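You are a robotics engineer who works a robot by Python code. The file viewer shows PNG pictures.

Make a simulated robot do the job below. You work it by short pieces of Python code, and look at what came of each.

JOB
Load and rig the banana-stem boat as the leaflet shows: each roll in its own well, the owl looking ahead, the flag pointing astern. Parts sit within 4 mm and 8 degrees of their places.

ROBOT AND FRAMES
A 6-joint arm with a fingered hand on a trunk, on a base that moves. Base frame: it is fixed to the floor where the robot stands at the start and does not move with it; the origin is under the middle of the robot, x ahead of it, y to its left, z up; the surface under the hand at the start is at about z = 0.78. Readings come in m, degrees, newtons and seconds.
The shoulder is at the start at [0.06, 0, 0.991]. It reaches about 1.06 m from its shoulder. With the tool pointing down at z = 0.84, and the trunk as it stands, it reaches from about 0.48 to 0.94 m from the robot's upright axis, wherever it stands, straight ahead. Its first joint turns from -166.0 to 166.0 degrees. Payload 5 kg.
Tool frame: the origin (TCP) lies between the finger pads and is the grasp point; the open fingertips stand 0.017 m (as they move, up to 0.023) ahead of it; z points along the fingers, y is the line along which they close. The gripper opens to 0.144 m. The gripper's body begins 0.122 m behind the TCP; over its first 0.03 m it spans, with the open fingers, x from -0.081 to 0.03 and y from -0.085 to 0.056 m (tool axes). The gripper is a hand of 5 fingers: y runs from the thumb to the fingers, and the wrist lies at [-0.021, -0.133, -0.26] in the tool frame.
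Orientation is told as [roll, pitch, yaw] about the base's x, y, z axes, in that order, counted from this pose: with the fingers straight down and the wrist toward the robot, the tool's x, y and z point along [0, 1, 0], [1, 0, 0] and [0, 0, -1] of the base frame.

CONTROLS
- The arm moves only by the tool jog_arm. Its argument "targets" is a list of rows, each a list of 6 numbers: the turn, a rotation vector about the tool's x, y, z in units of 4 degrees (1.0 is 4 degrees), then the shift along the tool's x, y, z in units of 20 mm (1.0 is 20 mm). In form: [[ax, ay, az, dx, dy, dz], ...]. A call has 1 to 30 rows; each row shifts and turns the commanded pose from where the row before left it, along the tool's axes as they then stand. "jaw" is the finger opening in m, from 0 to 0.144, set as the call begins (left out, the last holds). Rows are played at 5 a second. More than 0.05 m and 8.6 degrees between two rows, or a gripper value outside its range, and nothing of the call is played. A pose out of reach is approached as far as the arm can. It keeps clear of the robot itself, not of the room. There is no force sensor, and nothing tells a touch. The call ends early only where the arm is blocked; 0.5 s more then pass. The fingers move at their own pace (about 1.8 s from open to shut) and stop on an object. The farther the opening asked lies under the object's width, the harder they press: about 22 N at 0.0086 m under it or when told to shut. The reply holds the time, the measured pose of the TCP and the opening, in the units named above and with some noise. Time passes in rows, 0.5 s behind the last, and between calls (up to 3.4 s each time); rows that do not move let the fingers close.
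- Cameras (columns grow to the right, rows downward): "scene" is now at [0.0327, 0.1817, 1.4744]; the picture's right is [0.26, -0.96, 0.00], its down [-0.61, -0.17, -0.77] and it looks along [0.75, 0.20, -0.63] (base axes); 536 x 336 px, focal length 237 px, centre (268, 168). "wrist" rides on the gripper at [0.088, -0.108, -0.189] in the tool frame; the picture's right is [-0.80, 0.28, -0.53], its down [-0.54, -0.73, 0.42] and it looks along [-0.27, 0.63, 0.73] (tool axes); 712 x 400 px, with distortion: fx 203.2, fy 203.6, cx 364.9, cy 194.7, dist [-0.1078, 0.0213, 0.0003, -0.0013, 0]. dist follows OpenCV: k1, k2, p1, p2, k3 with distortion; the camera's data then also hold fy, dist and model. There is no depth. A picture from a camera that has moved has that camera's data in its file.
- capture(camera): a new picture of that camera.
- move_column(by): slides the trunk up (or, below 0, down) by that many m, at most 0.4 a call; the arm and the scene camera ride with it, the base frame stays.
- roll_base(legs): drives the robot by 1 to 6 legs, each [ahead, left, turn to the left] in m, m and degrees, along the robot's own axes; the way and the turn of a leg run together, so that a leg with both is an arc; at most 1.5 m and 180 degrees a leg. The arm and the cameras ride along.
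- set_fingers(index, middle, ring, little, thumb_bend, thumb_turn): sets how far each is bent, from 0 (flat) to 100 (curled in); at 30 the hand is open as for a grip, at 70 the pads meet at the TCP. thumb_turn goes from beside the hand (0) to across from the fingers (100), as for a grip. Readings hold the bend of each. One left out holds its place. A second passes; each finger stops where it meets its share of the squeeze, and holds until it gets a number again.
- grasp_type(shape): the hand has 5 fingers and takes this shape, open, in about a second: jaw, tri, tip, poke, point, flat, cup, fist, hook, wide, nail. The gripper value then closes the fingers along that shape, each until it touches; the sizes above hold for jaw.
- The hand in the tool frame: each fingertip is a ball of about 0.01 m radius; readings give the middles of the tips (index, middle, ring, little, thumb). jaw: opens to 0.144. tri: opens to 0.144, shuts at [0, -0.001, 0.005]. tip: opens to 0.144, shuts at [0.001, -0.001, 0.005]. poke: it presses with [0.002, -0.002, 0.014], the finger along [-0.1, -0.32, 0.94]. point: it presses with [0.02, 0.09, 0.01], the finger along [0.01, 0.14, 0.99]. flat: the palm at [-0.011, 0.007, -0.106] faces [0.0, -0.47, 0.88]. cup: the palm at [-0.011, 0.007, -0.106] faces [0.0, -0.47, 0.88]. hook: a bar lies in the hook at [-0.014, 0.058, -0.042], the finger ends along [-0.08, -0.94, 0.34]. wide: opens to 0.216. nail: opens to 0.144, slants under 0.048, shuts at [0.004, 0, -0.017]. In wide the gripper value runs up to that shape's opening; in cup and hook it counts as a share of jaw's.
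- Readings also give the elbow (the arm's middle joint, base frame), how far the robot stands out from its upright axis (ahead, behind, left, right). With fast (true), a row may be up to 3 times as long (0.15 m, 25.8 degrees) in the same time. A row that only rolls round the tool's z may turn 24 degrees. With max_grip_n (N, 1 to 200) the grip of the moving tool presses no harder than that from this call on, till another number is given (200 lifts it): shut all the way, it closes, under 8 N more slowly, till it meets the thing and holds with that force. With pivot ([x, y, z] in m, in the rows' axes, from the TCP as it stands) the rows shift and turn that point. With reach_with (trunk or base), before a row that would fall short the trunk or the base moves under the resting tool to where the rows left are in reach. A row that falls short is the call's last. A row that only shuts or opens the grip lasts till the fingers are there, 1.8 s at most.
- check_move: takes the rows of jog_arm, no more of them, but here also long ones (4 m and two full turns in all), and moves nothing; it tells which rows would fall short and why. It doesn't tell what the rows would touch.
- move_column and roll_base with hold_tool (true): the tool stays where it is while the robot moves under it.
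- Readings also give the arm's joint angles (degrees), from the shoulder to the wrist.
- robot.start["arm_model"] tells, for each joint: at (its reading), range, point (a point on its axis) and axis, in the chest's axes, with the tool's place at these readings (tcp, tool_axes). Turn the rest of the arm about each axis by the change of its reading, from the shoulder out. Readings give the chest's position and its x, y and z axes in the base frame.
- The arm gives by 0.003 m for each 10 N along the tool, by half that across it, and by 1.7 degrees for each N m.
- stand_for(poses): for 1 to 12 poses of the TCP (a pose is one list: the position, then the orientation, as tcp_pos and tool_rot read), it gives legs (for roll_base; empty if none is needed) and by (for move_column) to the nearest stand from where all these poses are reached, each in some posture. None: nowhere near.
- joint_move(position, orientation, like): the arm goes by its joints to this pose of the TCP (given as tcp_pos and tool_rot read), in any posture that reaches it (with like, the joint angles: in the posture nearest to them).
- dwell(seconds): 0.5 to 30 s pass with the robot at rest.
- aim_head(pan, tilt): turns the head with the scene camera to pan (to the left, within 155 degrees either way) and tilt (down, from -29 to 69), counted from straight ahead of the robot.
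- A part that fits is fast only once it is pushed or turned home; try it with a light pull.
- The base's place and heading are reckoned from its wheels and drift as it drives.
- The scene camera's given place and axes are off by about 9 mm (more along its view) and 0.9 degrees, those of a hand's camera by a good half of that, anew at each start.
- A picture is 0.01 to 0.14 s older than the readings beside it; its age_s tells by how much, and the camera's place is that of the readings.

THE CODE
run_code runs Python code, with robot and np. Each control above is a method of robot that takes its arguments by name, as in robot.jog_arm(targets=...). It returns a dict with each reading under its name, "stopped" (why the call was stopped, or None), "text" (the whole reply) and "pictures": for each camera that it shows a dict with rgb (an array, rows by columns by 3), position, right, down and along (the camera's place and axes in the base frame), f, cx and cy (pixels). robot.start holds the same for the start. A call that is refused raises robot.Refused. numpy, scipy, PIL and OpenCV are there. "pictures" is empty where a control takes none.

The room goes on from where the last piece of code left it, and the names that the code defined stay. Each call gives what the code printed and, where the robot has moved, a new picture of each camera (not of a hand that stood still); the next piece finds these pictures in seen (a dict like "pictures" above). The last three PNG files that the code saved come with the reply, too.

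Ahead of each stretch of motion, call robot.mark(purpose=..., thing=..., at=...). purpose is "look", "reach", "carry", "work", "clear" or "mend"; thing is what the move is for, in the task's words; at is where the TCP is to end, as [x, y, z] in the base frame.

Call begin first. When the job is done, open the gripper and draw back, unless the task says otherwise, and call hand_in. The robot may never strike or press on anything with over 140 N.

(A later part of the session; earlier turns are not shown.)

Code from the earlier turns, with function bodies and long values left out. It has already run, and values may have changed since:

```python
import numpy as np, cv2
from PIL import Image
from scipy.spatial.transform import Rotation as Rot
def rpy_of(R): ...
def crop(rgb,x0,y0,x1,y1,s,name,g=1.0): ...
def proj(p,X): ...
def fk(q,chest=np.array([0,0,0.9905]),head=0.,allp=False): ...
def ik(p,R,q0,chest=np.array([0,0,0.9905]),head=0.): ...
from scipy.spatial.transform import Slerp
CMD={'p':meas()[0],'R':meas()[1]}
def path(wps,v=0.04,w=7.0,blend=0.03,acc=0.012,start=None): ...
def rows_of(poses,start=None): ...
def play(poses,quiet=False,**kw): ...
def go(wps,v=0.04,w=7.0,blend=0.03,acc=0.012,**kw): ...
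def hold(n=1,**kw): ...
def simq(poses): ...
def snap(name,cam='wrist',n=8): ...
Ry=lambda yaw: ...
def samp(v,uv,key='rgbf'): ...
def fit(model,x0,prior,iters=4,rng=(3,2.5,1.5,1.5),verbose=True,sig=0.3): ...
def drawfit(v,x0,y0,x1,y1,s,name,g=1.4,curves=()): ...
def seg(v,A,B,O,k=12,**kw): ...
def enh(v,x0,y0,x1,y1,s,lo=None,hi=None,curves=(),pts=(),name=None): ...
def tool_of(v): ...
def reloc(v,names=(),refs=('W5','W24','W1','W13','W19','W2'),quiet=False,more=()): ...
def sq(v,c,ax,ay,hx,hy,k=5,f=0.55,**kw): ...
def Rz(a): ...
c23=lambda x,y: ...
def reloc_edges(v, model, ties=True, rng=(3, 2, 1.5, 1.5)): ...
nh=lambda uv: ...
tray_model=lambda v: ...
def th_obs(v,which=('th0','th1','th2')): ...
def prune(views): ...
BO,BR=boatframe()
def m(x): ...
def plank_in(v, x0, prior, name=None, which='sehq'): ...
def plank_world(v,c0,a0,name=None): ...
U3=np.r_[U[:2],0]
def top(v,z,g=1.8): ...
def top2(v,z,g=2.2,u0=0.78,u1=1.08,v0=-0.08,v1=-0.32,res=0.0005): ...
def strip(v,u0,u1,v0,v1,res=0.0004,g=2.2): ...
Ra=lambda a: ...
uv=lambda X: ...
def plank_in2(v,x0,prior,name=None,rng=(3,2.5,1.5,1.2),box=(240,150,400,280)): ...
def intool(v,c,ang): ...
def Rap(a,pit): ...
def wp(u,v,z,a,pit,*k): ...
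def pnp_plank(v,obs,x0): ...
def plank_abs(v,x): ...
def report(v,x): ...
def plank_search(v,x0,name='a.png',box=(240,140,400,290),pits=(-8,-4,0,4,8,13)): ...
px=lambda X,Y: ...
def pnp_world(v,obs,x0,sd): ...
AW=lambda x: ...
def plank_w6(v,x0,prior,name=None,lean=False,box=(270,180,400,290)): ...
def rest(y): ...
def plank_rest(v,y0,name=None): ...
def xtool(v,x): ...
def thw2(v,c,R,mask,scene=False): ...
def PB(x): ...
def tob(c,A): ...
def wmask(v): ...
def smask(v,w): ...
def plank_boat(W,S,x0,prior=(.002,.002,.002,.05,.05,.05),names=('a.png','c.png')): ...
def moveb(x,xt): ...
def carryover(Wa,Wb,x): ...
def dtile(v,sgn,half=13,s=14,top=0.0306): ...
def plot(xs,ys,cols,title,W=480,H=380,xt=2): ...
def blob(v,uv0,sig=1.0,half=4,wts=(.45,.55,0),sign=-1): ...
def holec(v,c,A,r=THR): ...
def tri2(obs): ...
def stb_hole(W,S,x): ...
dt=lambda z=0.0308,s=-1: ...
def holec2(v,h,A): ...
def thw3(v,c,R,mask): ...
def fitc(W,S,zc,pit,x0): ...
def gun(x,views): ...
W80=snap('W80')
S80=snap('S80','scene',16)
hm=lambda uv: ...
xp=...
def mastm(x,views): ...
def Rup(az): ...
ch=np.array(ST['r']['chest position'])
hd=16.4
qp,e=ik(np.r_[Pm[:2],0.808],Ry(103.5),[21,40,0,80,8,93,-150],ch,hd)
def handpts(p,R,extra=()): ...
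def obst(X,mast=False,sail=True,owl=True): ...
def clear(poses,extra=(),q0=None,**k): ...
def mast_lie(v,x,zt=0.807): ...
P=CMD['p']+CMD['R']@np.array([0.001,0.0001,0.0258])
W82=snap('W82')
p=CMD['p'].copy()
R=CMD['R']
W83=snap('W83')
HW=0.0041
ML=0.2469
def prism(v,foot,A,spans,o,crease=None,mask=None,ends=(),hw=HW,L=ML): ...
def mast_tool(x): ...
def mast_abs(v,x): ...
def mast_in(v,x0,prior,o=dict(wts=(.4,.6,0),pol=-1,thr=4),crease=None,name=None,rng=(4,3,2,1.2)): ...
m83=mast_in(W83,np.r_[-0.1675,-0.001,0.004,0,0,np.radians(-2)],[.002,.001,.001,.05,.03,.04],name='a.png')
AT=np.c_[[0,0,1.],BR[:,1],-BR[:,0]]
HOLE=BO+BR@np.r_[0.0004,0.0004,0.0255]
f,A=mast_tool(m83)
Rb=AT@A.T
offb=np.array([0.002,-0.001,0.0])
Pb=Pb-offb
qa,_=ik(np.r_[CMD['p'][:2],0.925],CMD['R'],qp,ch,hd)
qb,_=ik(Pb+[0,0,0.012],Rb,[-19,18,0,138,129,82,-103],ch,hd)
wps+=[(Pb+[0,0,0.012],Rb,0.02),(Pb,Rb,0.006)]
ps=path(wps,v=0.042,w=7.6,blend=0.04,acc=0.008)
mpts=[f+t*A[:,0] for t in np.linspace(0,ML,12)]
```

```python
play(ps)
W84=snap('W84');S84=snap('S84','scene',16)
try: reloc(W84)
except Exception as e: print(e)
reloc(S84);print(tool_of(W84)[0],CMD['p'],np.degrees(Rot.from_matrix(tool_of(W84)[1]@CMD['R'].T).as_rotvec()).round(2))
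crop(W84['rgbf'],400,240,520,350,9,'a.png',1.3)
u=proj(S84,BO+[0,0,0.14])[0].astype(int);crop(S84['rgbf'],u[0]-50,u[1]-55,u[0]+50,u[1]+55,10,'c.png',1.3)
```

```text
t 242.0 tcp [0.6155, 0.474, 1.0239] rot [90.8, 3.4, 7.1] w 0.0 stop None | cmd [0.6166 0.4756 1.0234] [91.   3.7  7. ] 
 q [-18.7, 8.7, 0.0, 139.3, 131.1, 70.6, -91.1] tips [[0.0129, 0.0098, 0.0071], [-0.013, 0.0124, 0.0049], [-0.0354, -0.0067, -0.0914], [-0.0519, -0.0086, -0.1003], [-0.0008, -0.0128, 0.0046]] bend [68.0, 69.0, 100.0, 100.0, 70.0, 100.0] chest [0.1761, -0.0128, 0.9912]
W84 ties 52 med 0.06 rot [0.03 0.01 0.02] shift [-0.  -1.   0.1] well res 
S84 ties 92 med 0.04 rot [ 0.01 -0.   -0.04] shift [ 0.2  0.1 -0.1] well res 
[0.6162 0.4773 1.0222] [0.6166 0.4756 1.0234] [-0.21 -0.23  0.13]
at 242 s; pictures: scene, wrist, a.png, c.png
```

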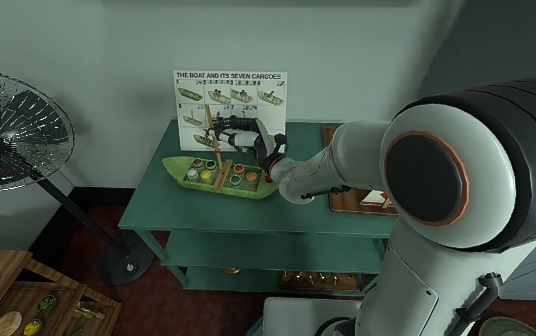

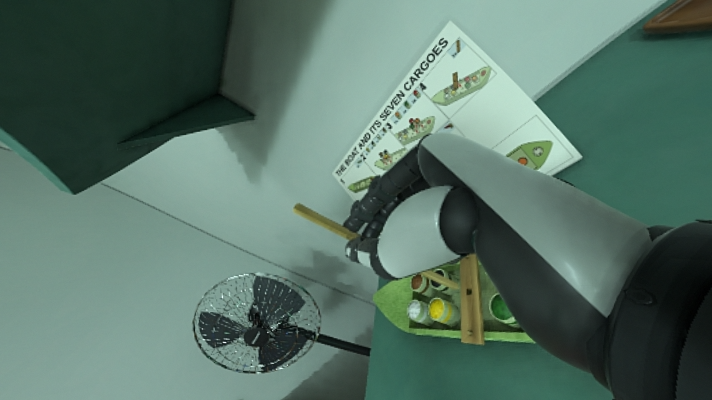

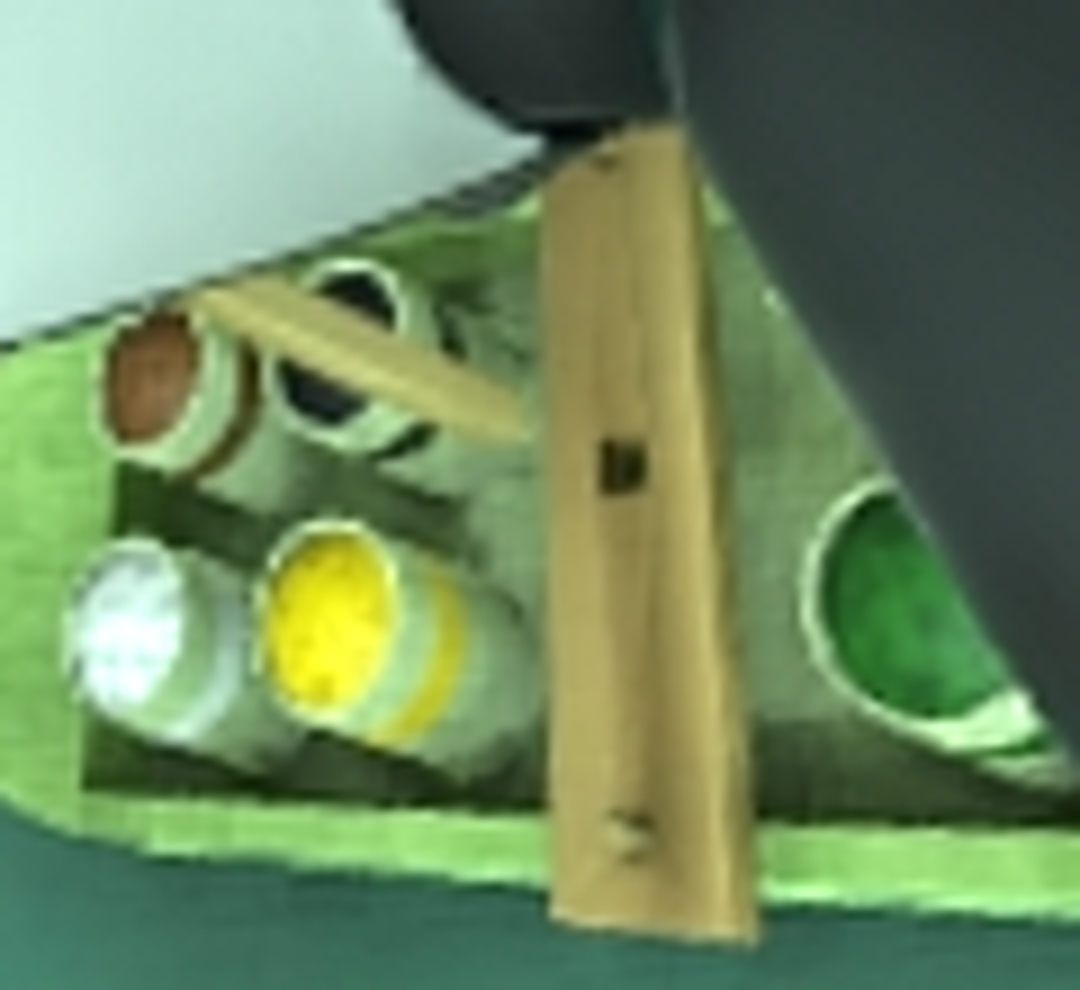

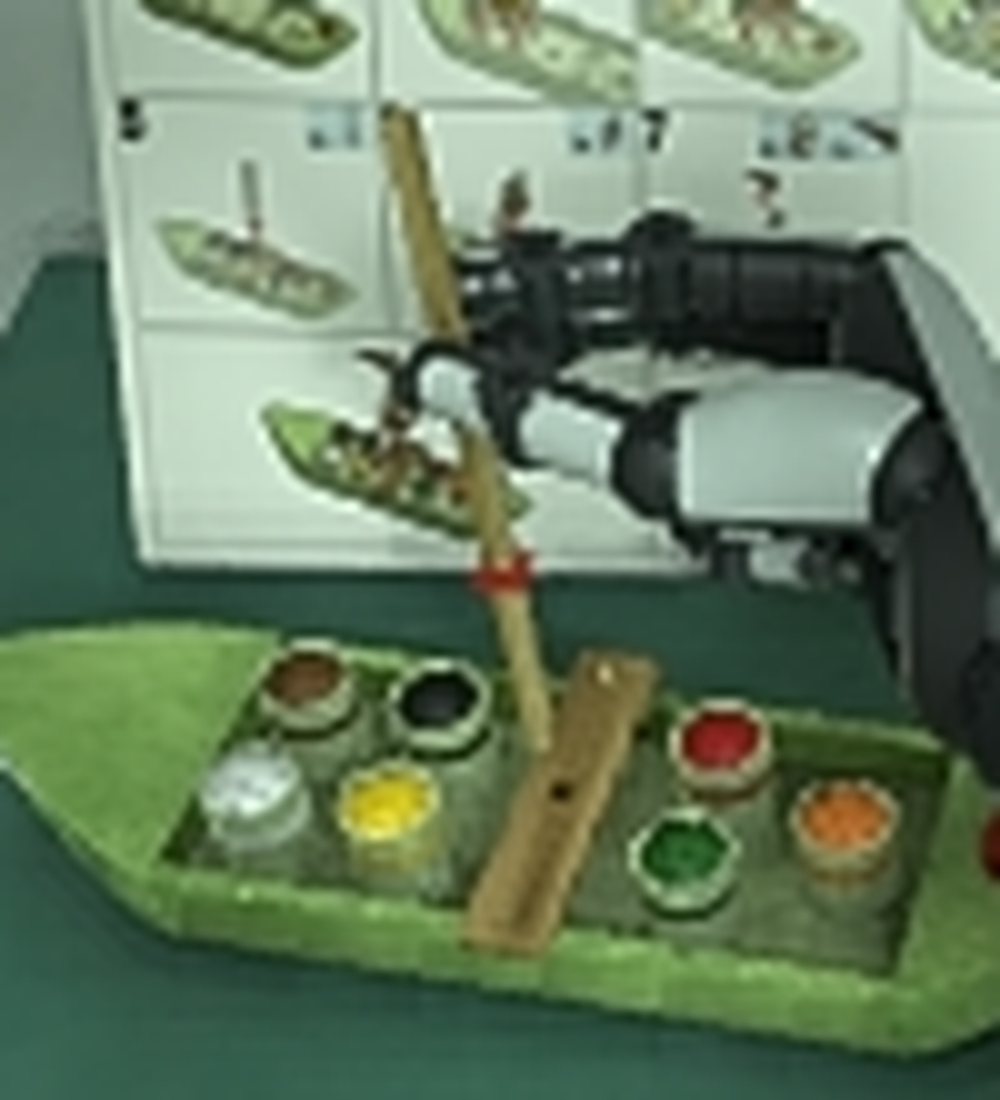

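```python
allm=lambda uv:np.ones(len(uv),bool)
def wedge(uv): # free wedge between thumb base and wrist
    return (uv[:,1]>292-0.5*(uv[:,0]-400)+4)&(uv[:,1]>255+1.55*(uv[:,0]-476)+6)
def holeedges(v,c,A): return sq(v,c,A[:,0],A[:,1],0.0043,0.0043,5,o={'wts':(.7,.3,0),'pol':1,'thr':4})
def plank_all(x):
    c,A=PB(x);return thw3(W80,c,A,hm)+thw2(S80,c,A,allm,True)+thw2(W84,c,A,wedge,True)+holeedges(W84,c,A)+thw2(S84,c,A,allm,True)
XP=fit(plank_all,xp,(.003,.003,.003,.01,.01,.03),rng=(2.5,2,1.5),verbose=False);print((XP[:3]*1e3).round(2),np.degrees(XP[3:]).round(2))
HOLE,HA=PB(XP)
def hole_px(v):
    y=fit(lambda y:sq(v,HOLE+HA@np.r_[y[:2],0],HA[:,0],HA[:,1],y[2],y[2],5,o={'wts':(.7,.3,0),'pol':1,'thr':4}),[0,0,.0043],[.003,.003,.001],rng=(2,1.5),verbose=False)
    print(v['name'],'hole off (bow,port)',(BR.T@(HA@np.r_[y[:2],0])*1e3).round(2)[:2],'half',round(y[2]*1e3,2));return proj(v,HOLE+HA@np.r_[y[:2],0])[0]
hole_px(W84);hole_px(W80)
BL={'wts':(-0.1,0.1,1),'pol':1,'thr':6};RG2={'wts':(1,-0.7,-0.2),'pol':-1,'thr':3}
def MB(x): # foot in the boat frame from the plank's hole; lean toward bow, port; twist
    a=BR@np.r_[x[3],x[4],1];a/=np.linalg.norm(a);b=Rz(x[5])@BR[:,1];b-=a*(a@b);b/=np.linalg.norm(b);return HOLE+BR@x[:3],np.c_[a,b,np.cross(a,b)]
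def toM(f,A): a=BR.T@A[:,0];b=BR.T@A[:,1];return np.r_[BR.T@(f-HOLE),a[:2]/a[2],np.arctan2(-b[0],b[1])]
def mast_boat(W,S,x0,prior=(.003,.003,.0007,.02,.02,.02),low=(0.003,0.05),foot=True,names=('a.png','c.png'),slow=(0.004,0.072)):
    f0,A0_=MB(x0)
    def m(x):
        f,A=MB(x);out=[]
        prism.ref=W['position']-f0;prism.ref2={0:W['position']-f0,1:W['position']-f0-ML*A0_[:,0]}
        out+=prism(W,f,A,((low[0],low[1],16),),RG2,None,wedge,(0,) if foot else ())+prism(W,f,A,((0.195,0.244,18),),BL,None,None,(1,))
        if S is not None:
            prism.ref=S['position']-f0;prism.ref2={0:S['position']-f0,1:S['position']-f0-ML*A0_[:,0]}
            out+=prism(S,f,A,((slow[0],slow[1],24),),RG2)+prism(S,f,A,((0.095,0.13,8),(0.19,0.244,20)),BL)
        return out
    x=fit(m,x0,prior,rng=(3,2.5,2,1.5),verbose=False)
    print('foot',(x[:3]*1e3).round(2),'lean',np.degrees(x[3:5]).round(2),'twist',np.degrees(x[5]).round(1),'sd',(fit.sd[:3]*1e3).round(2),np.degrees(fit.sd[3:]).round(2))
    if names:
        im=drawfit(W,415,255,485,305,14,None,g=1.2);im2=drawfit(W,285,195,355,245,14,None,g=1.2);Image.fromarray(np.vstack([im,im2])).save(names[0])
        if S is not None: u=proj(S,MB(x)[0]+[0,0,0.13])[0].astype(int);drawfit(S,u[0]-25,u[1]-42,u[0]+25,u[1]+42,14,names[1],g=1.3)
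    return x
x0=toM(*mast_abs(W84,m83));print('from the grip',(x0[:3]*1e3).round(2),np.degrees(x0[3:]).round(2))
xa=mast_boat(W84,None,x0,names=None);xM=mast_boat(W84,S84,x0)
```

```text
[ 0.11  0.8  24.78] [ 0.3  -0.47  0.01]
W84 hole off (bow,port) [ 0.15 -0.39] half 4.33
W80 hole off (bow,port) [-0.38  0.28] half 4.44
from the grip [-1.99 -1.85 27.59] [-0.24 -0.2   0.13]
foot [-2.66 -0.87 27.27] lean [-0.95  0.  ] twist -3.9 sd [0.28 0.16 0.15] [0.84 0.43 2.23]
foot [-2.57 -0.91 27.34] lean [-0.35 -0.3 ] twist -4.3 sd [0.21 0.15 0.12] [0.09 0.06 1.34]
at 242 s; pictures: a.png, c.png
```

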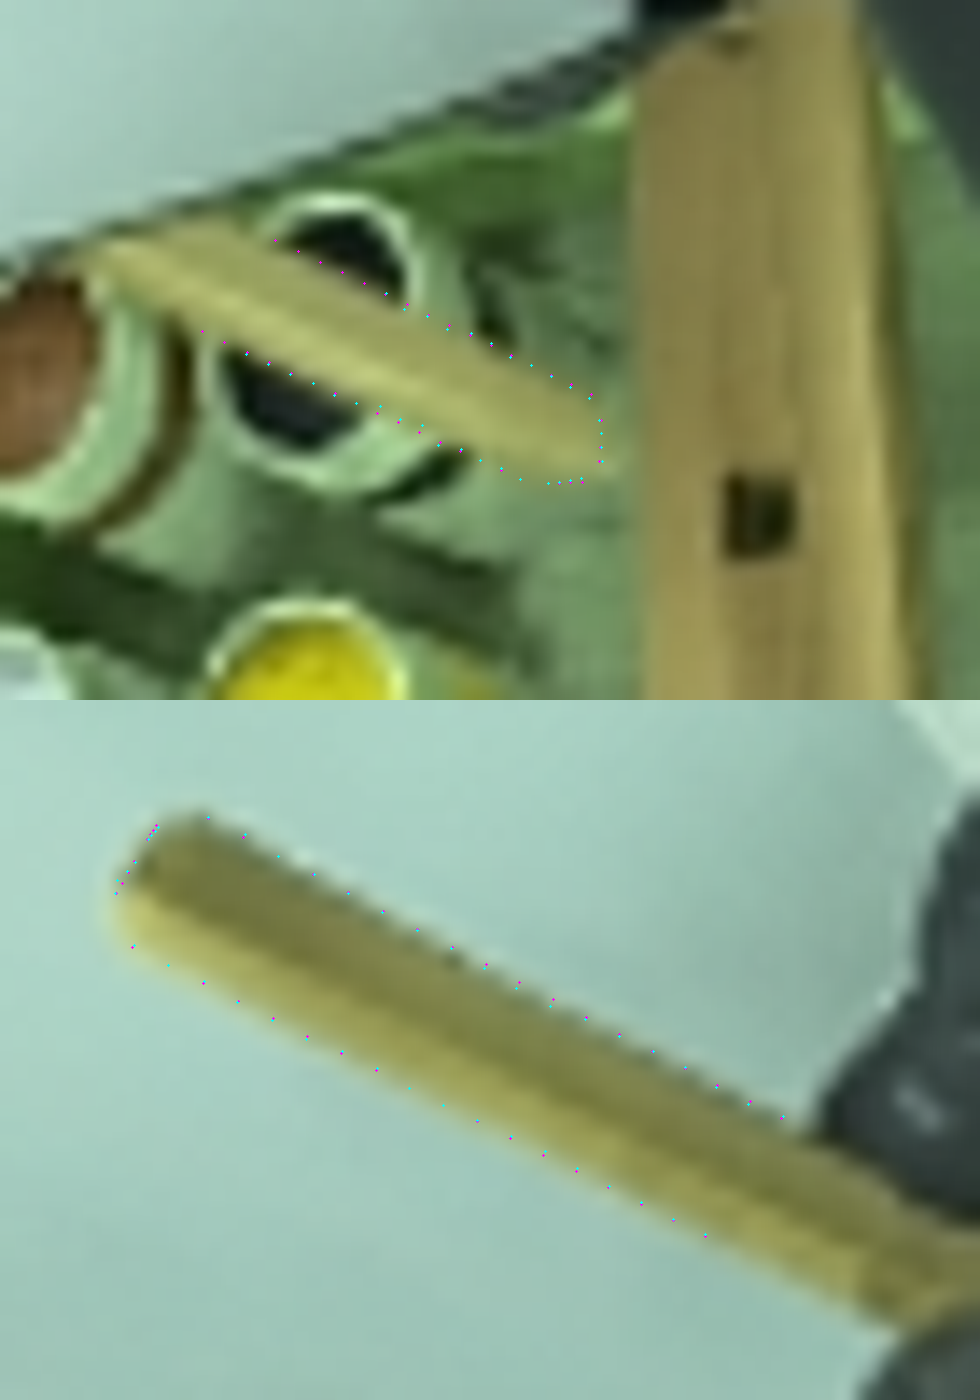

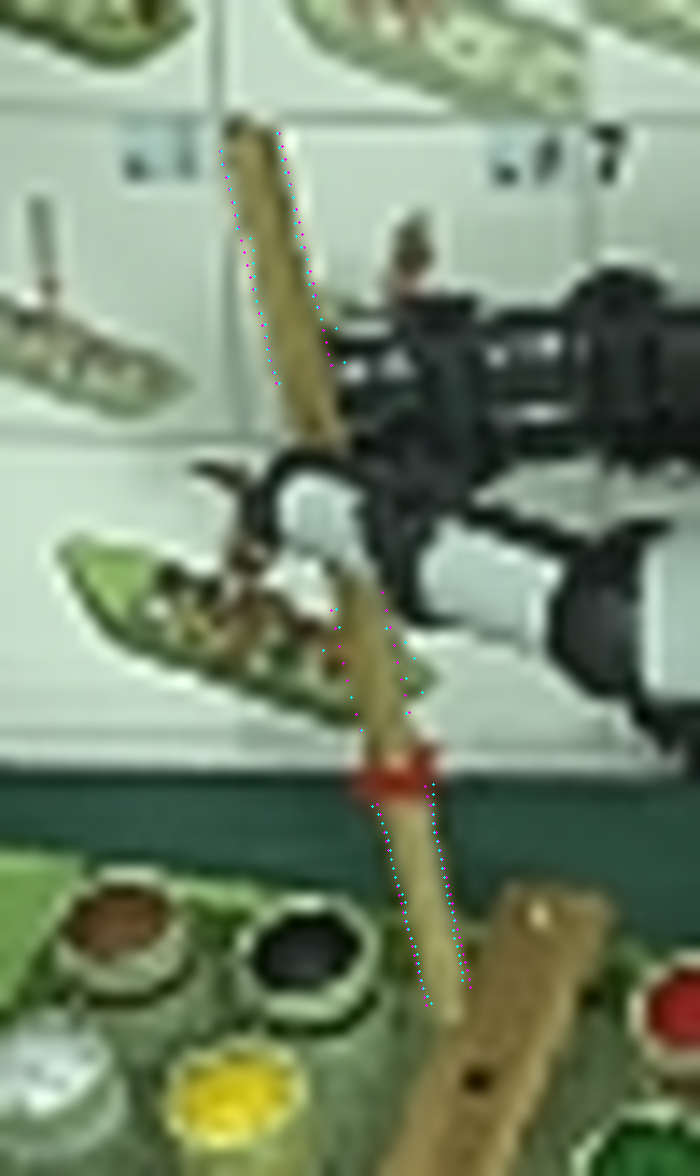

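```python
def mprofile(v,f,A,t0,t1):
    a=A[:,0];c=f+0.5*(t0+t1)*a;w=v['position']-c;w-=a*(w@a);w/=np.linalg.norm(w);e=np.cross(a,w)
    d=np.linspace(-0.010,0.010,81);s=np.linspace(t0,t1,40);P=f+s[:,None,None]*a+d[None,:,None]*e
    S=samp(v,proj(v,P.reshape(-1,3)).reshape(40,81,2)).mean(0)
    sb,sn=np.sign(w@A[:,1]),np.sign(w@A[:,2]);k=[HW*(i*A[:,1]+j*A[:,2])@e*1e3 for i,j in ((sb,-sn),(sb,sn),(-sb,sn))]
    return plot(d*1e3,[S[:,0],S[:,1],S[:,2]],[(255,0,0),(0,160,0),(0,0,255)],v['name']+' model %.1f %.1f %.1f'%tuple(k),xt=1)
x0_=xM.copy();x0_[5]=0
ims=[mprofile(W83,*mast_abs(W83,m83*[1,1,1,0,1,1]),0.195,0.215),mprofile(W84,*MB(x0_),0.2,0.24),mprofile(W84,*MB(x0_),0.02,0.04)]
Image.fromarray(np.hstack(ims)).save('a.png')
```

```text
at 242 s; pictures: a.png
```

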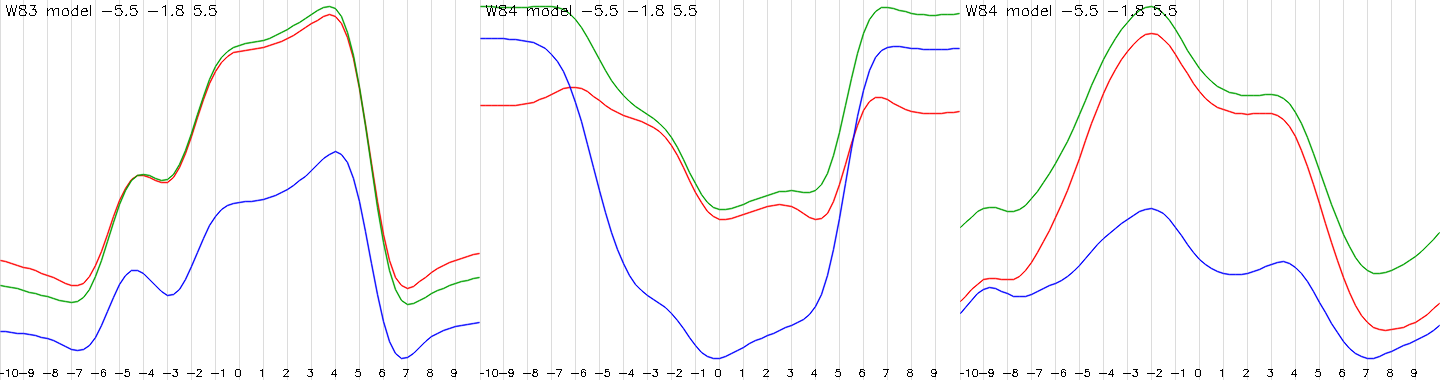

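```python
def moveM(W,x,xt):
    f,A=MB(x);ft,At=MB(xt);D=At@A.T
    return CMD['p']+(ft-f)+(D-np.eye(3))@(tool_of(W)[0]-f),D@CMD['R']
def carryM(Wa,Wb,x):
    f,A=MB(x);p,R=tool_of(Wa);p2,R2=tool_of(Wb);return toM(p2+R2@R.T@(f-p),R2@R.T@A)
xe=np.r_[-0.0026,-0.0007,0.0274,np.radians([-0.33,-0.28,1.0])]
P,R=moveM(W84,xe,np.r_[0,-0.0002,0.0035,0,0,0])
go([(P+[0,0,0.010],R,0.006),(P,R,0.003)],w=1,blend=0.006,acc=0.002)
def look(n):
    W=snap('W%d'%n);S=snap('S%d'%n,'scene',16);reloc(W,quiet=True);reloc(S,quiet=True);globals()['W%d'%n]=W;globals()['S%d'%n]=S
    p,R=tool_of(W);print('true-cmd',((p-CMD['p'])*1e3).round(1),np.degrees(Rot.from_matrix(R@CMD['R'].T).as_rotvec()).round(2));return W,S
look(85)
x0=carryM(W84,W85,xe);print('from the grip',(x0[:3]*1e3).round(2),np.degrees(x0[3:]).round(2))
xM=mast_boat(W85,S85,x0,prior=(.003,.003,.0007,.02,.02,.005),low=(0.02,0.05),foot=False,slow=(0.025,0.072))
Image.fromarray(np.hstack([enh(W85,446,276,472,300,22),enh(W85,446,276,472,300,22,curves=[m['P'] for m in holeedges(W85,HOLE,HA)])])).save('b.png')
```

```text
t 244.8 tcp [0.6187, 0.4712, 1.0023] rot [91.1, 4.1, 6.1] w 0.0 stop None | cmd [0.6183 0.4722 0.9994] [91.3  4.   6. ] 
 q [-18.8, 11.9, 0.0, 139.9, 132.1, 74.1, -94.2] tips [[0.0129, 0.0098, 0.0071], [-0.013, 0.0124, 0.0049], [-0.0354, -0.0067, -0.0914], [-0.0519, -0.0086, -0.1003], [-0.0008, -0.0128, 0.0046]] bend [68.0, 69.0, 100.0, 100.0, 70.0, 100.0] chest [0.1762, -0.0128, 0.9912]
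true-cmd [-0.   1.9  1.7] [-0.32  0.08  0.16]
from the grip [ 0.07 -0.73  6.28] [-0.07  0.32  0.04]
foot [-0.28 -0.47  6.21] lean [-0.17  0.28] twist -0.1 sd [0.4  0.31 0.12] [0.14 0.1  0.36]
at 245 s; pictures: scene, wrist, a.png, c.png, b.png
```

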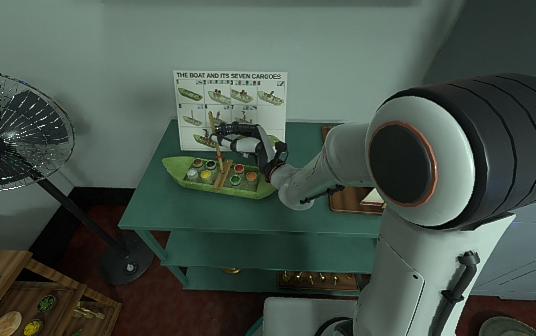

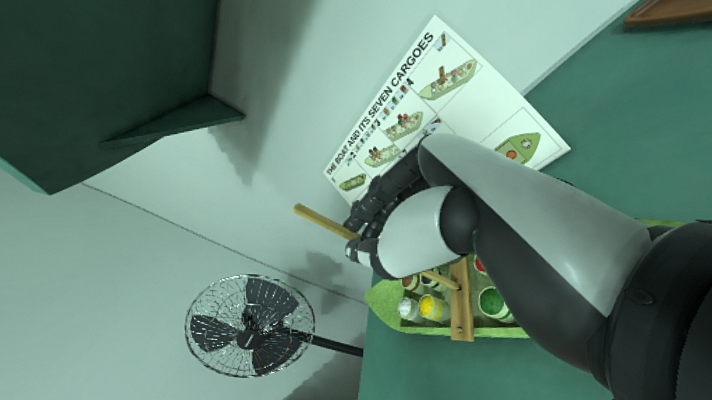

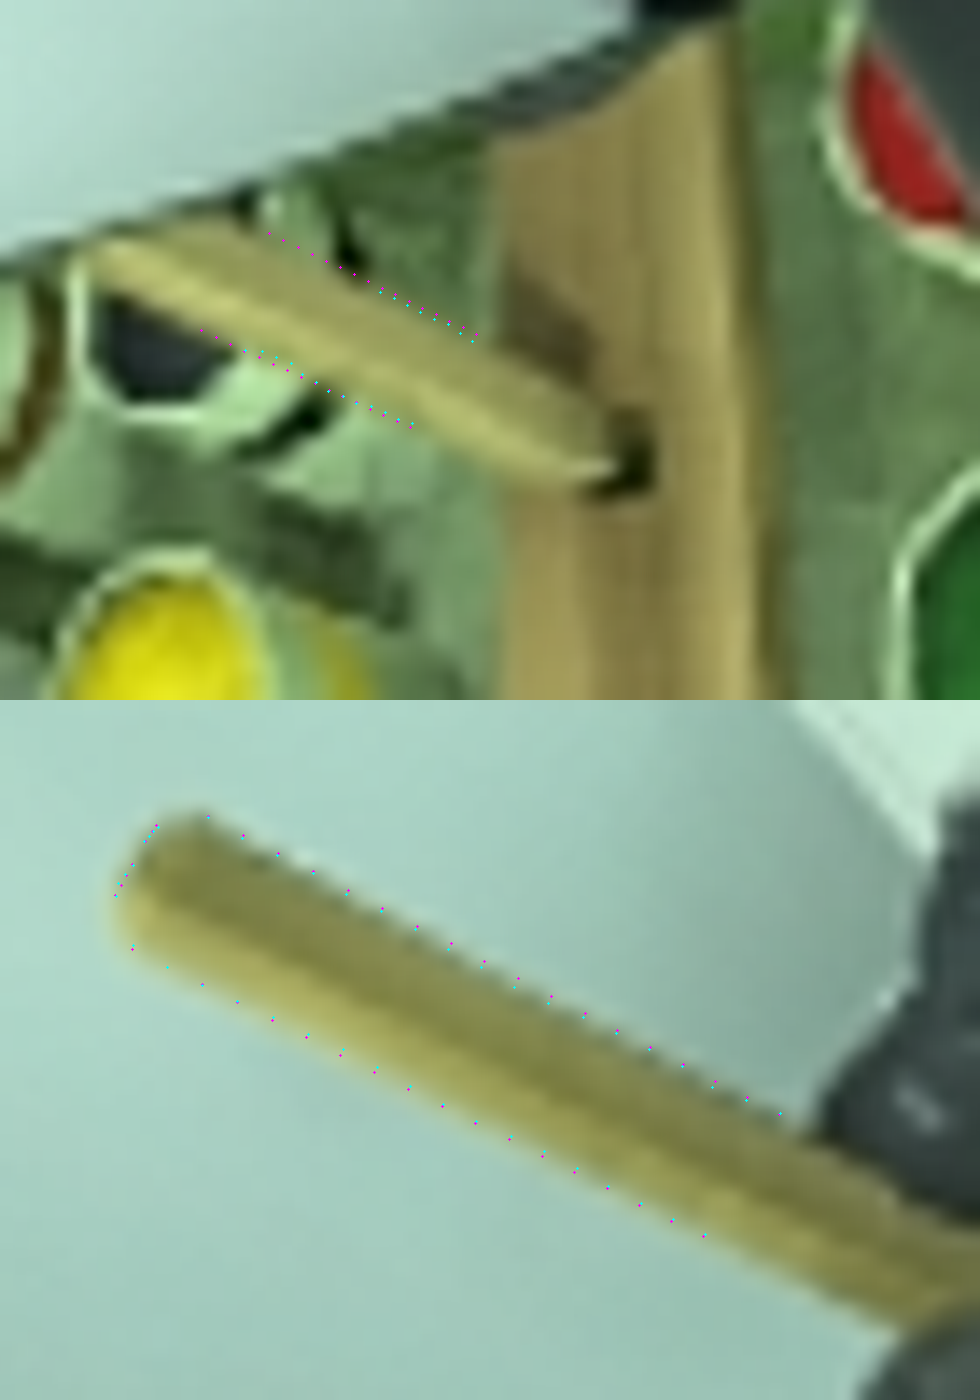

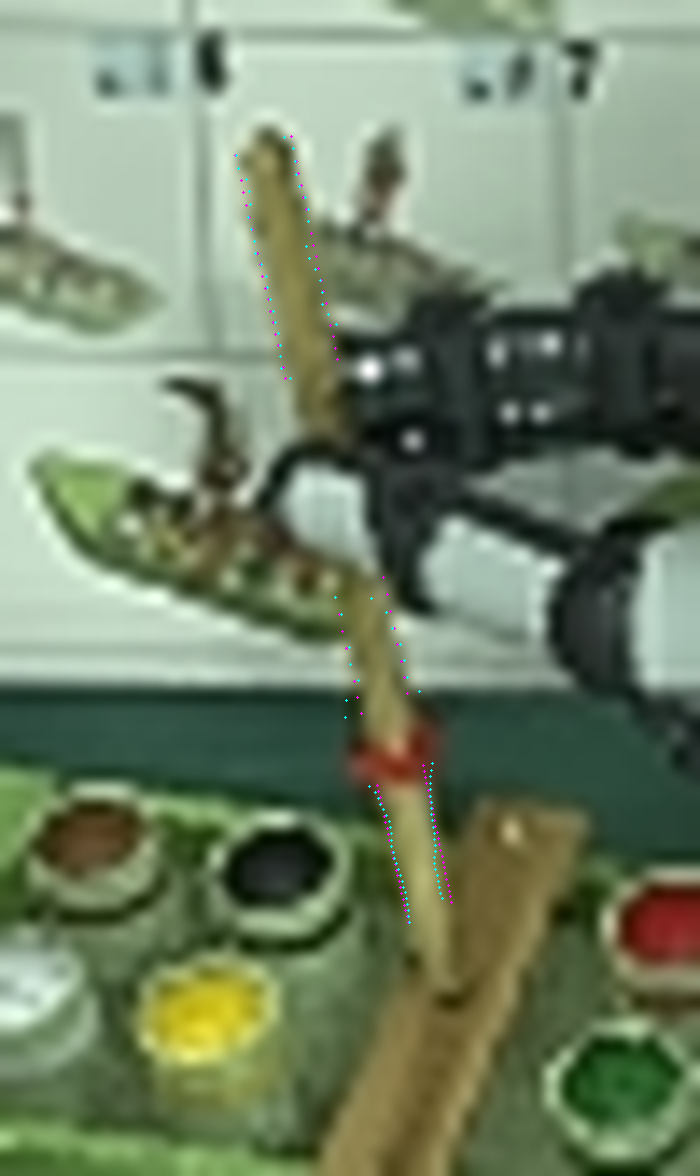

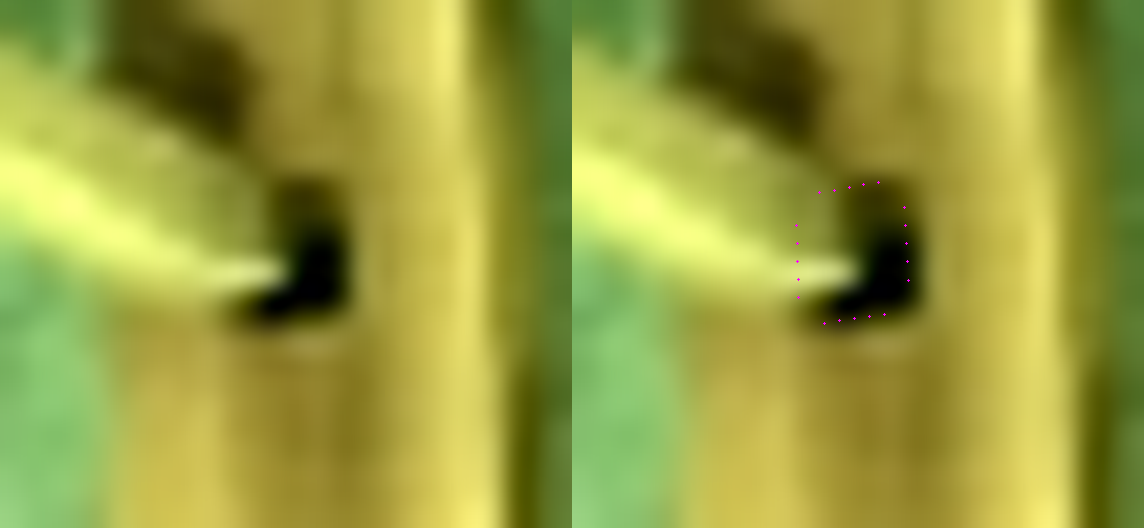

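```python
def topshift(Wa,Wb):
    def g(W):
        p,R=tool_of(W);f,A=mast_abs(W,m83);prism.ref=W['position']-f;prism.ref2={0:W['position']-f,1:W['position']-f-ML*A[:,0]}
        return fit(lambda y:prism(W,*mast_abs(W,m83+np.r_[y[0],y[1],0,0,0,y[2]]),((0.195,0.244,18),),BL,None,None,(1,)),[0,0,0],[.01,.001,.05],rng=(4,3,1.5),verbose=False)
    d=g(Wb)-g(Wa);return d[0]*1e3,d[1]*1e3,np.degrees(d[2])
robot.mark(purpose="work",thing="mast: through the plank into the deck",at=[float(HOLE[0]),float(HOLE[1]),0.957])
R=CMD['R'];P=CMD['p']+BR@np.r_[0.0005,0.0003,0]
go([(P-[0,0,0.003],R,0.002),(P-[0,0,0.0135],R,0.003)],blend=0.002,acc=0.0015)
look(86);d=topshift(W85,W86);lag=(tool_of(W86)[0]-CMD['p'])[2];print('slip',np.round(d,2))
x0=carryM(W84,W86,xe);print('from the grip',(x0[:3]*1e3).round(2),np.degrees(x0[3:]).round(2))
Image.fromarray(np.hstack([enh(W86,430,268,472,300,16),enh(W86,430,268,472,300,16,curves=[m['P'] for m in holeedges(W86,HOLE,HA)])])).save('b.png')
```

```text
t 246.2 tcp [0.6209, 0.4722, 0.9886] rot [91.5, 3.9, 5.7] w 0.0007 stop None | cmd [0.6186 0.4718 0.9859] [91.3  4.   6. ] 
 q [-18.9, 14.6, 0.0, 139.7, 132.2, 77.2, -96.7] tips [[0.0131, 0.0087, 0.006], [-0.0125, 0.0109, 0.0051], [-0.0365, -0.0059, -0.0924], [-0.0519, -0.0086, -0.1003], [0.0026, -0.0133, 0.0053]] bend [69.0, 70.0, 100.0, 100.0, 70.0, 100.0] chest [0.1761, -0.0129, 0.9911]
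true-cmd [2.  2.1 2.5] [ 0.13  0.02 -0.25]
slip [ 0.17 -0.36  0.53]
from the grip [-0.73  1.96 -6.37] [ 0.38  0.2  -0.38]
at 246 s; pictures: scene, wrist, b.png
```

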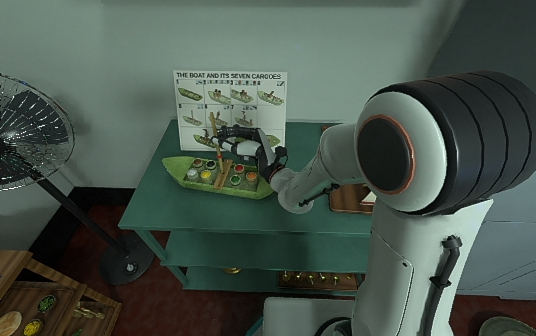

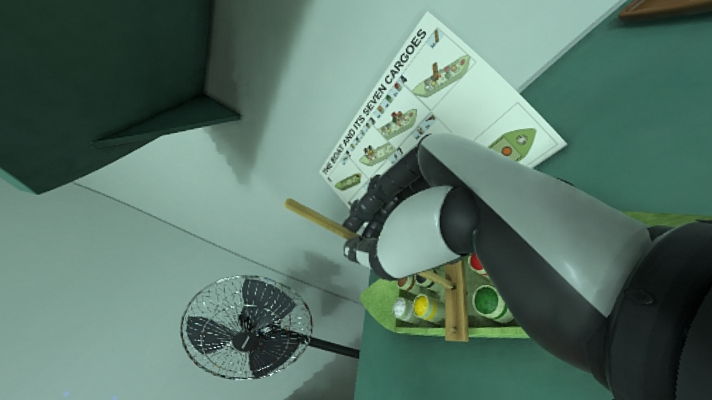

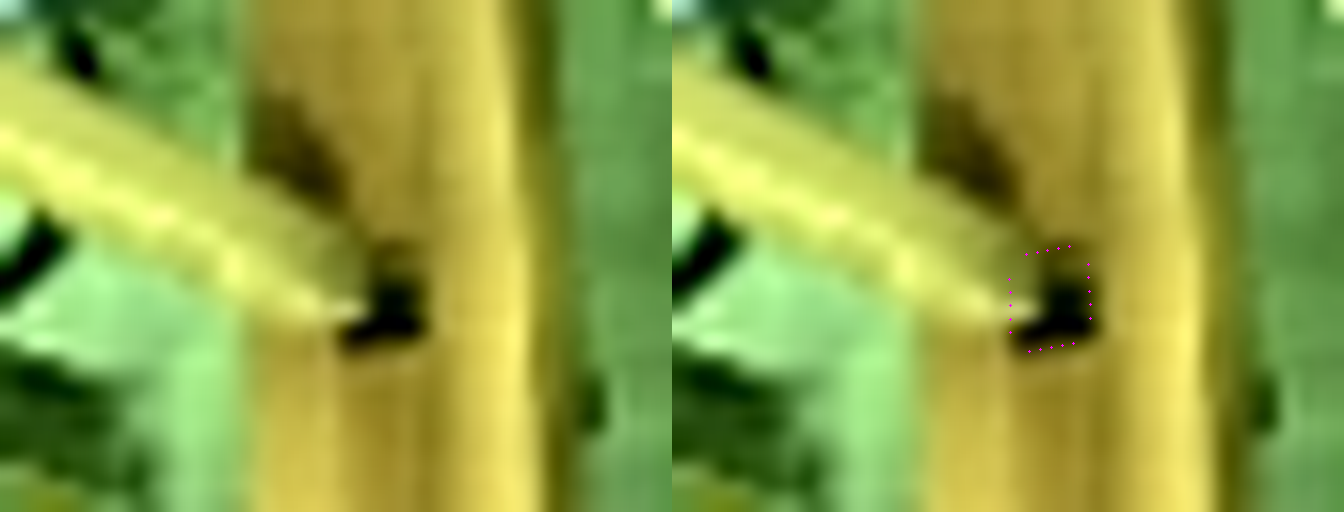

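```python
def top_px(W,g):
    # the top end along the mast, in the tool frame
    f,A=mast_abs(W,m83);prism.ref=W['position']-f;prism.ref2={0:W['position']-f,1:W['position']-f-ML*A[:,0]}
    y=fit(lambda y:prism(W,*mast_abs(W,m83+np.r_[y[0],y[1],0,0,0,y[2]]),((0.195,0.244,18),),BL,None,None,(1,)),[g,0,0],[.01,.001,.05],rng=(4,3,1.5),verbose=False);print(W['name'],'top shift',(y[:2]*1e3).round(2),np.degrees(y[2]).round(2));return y
for W,g in ((W84,0),(W85,0),(W86,0.009)): top_px(W,g)
def cornerpts(f,A,h=HW,ch=0.0012):
    a,b,n=A.T;return [np.array([f+ch*a+h*(i*b+j*n) for i,j in ((1,1),(1,-1),(-1,-1),(-1,1))]),np.array([f+(h-ch)*(i*b+j*n) for i,j in ((1,1),(1,-1),(-1,-1),(-1,1))])]
x1=x0.copy();x1[:3]=[-0.003,0.002,0.002]
xM=mast_boat(W86,S86,x1,prior=(.004,.004,.004,.02,.02,.005),low=(0.02,0.045),foot=False,slow=(0.025,0.072))
Image.fromarray(np.hstack([enh(W86,440,274,464,296,28),enh(W86,440,274,464,296,28,curves=cornerpts(*MB(xM)))])).save('b.png')
```

```text
W84 top shift [-0.21  0.2 ] -0.15
W85 top shift [-0.17  0.32] -0.27
W86 top shift [10.07  0.12] 0.19
foot [-2.64  1.02  3.89] lean [1.12 0.33] twist -0.6 sd [0.4  0.31 0.11] [0.14 0.1  0.36]
at 246 s; pictures: a.png, c.png, b.png
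```

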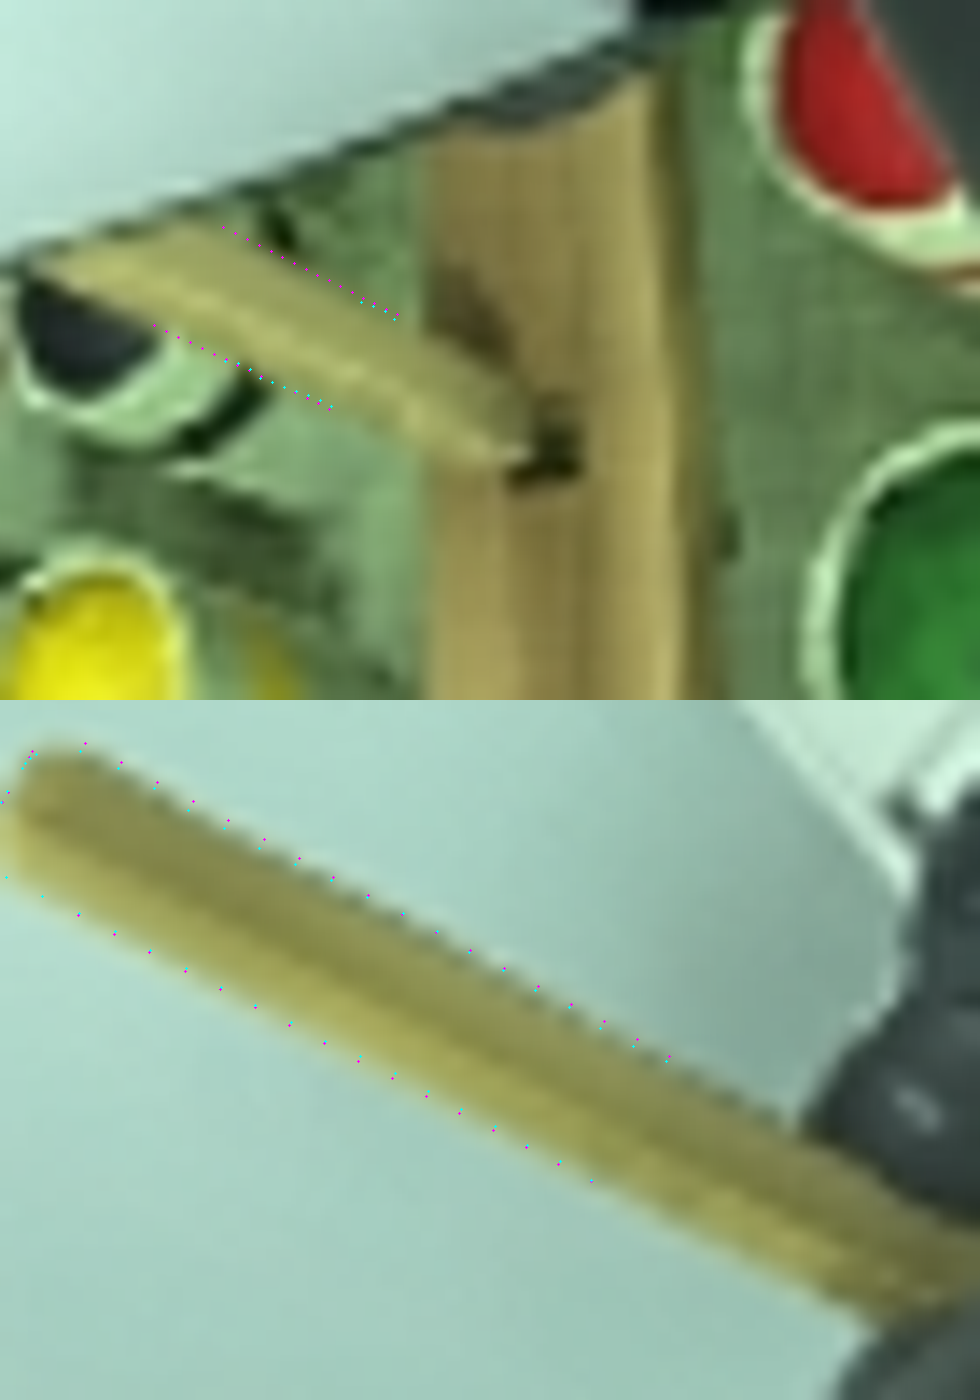

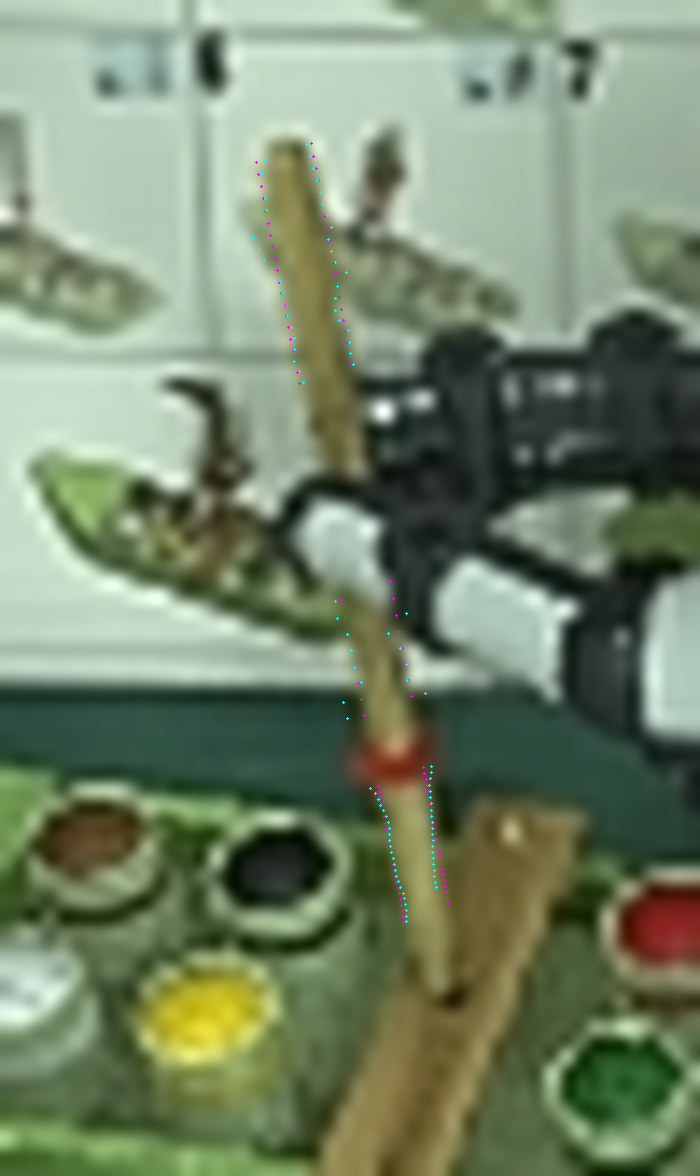

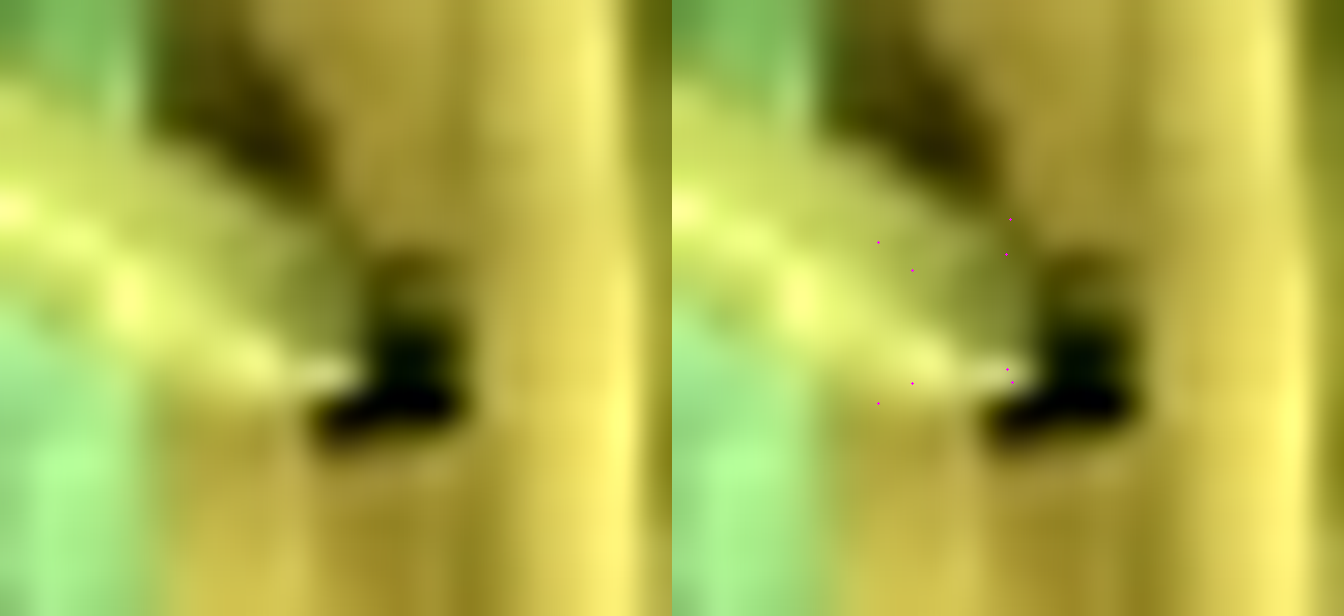

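```python
DL=0.0036  # the real foot lies this far below the model's
robot.mark(purpose="mend",thing="mast: foot missed the plank's hole",at=[float(x) for x in CMD['p']+[0,0,0.002]])
xe=np.r_[-0.0032,0.001,0.0039,np.radians([1.0,0.3,0])]
P,R=moveM(W86,xe,np.r_[0,-0.0002,0.0062,0,0,0]);p0=CMD['p'].copy();sl=Slerp([0,1],Rot.from_matrix([CMD['R'],R]))
play([(p0+(P-p0)*[a,a,z_],sl([a]).as_matrix()[0]) for a,z_ in ((0,.6),(.15,1),(.45,1),(.75,1),(.93,1),(1,1))])
look(87);top_px(W87,0.009)
x0=carryM(W86,W87,xe+[0.0005,0,0,0,0,0]);print('from the grip',(x0[:3]*1e3).round(2),np.degrees(x0[3:]).round(2))
xM=mast_boat(W87,S87,x0,prior=(.004,.004,.004,.02,.02,.005),low=(0.02,0.045),foot=False,slow=(0.025,0.072),names=None)
def footview(W,x,name='b.png'):
    u=proj(W,HOLE)[0].astype(int);b=(u[0]-14,u[1]-12,u[0]+10,u[1]+10,28)
    Image.fromarray(np.hstack([enh(W,*b),enh(W,*b,curves=cornerpts(*MB(x))[:1]+[m['P'] for m in holeedges(W,HOLE,HA)])])).save(name);print(b)
footview(W87,xM)
```

```text
t 247.6 tcp [0.6179, 0.469, 0.9918] rot [90.5, 3.8, 5.7] w 0.0001 stop None | cmd [0.6167 0.4711 0.9884] [90.3  3.7  5.9] 
 q [-18.8, 13.2, 0.0, 140.3, 132.5, 75.4, -96.4] tips [[0.0131, 0.0087, 0.006], [-0.0126, 0.0121, 0.0046], [-0.0365, -0.0059, -0.0924], [-0.0519, -0.0086, -0.1003], [0.0008, -0.0131, 0.0054]] bend [69.0, 69.0, 100.0, 100.0, 70.0, 100.0] chest [0.1761, -0.0128, 0.9911]
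true-cmd [1.  1.1 1.1] [-0.    0.14 -0.28]
W87 top shift [ 8.88 -0.08] 0.07
from the grip [ 1.78 -1.7   4.84] [-0.12  0.14 -0.02]
foot [ 1.06 -1.41  4.73] lean [0.04 0.12] twist -0.0 sd [0.29 0.34 3.61] [0.   0.07 0.28]
(np.int64(437), np.int64(273), np.int64(461), np.int64(295), 28)
at 248 s; pictures: scene, wrist, b.png
```

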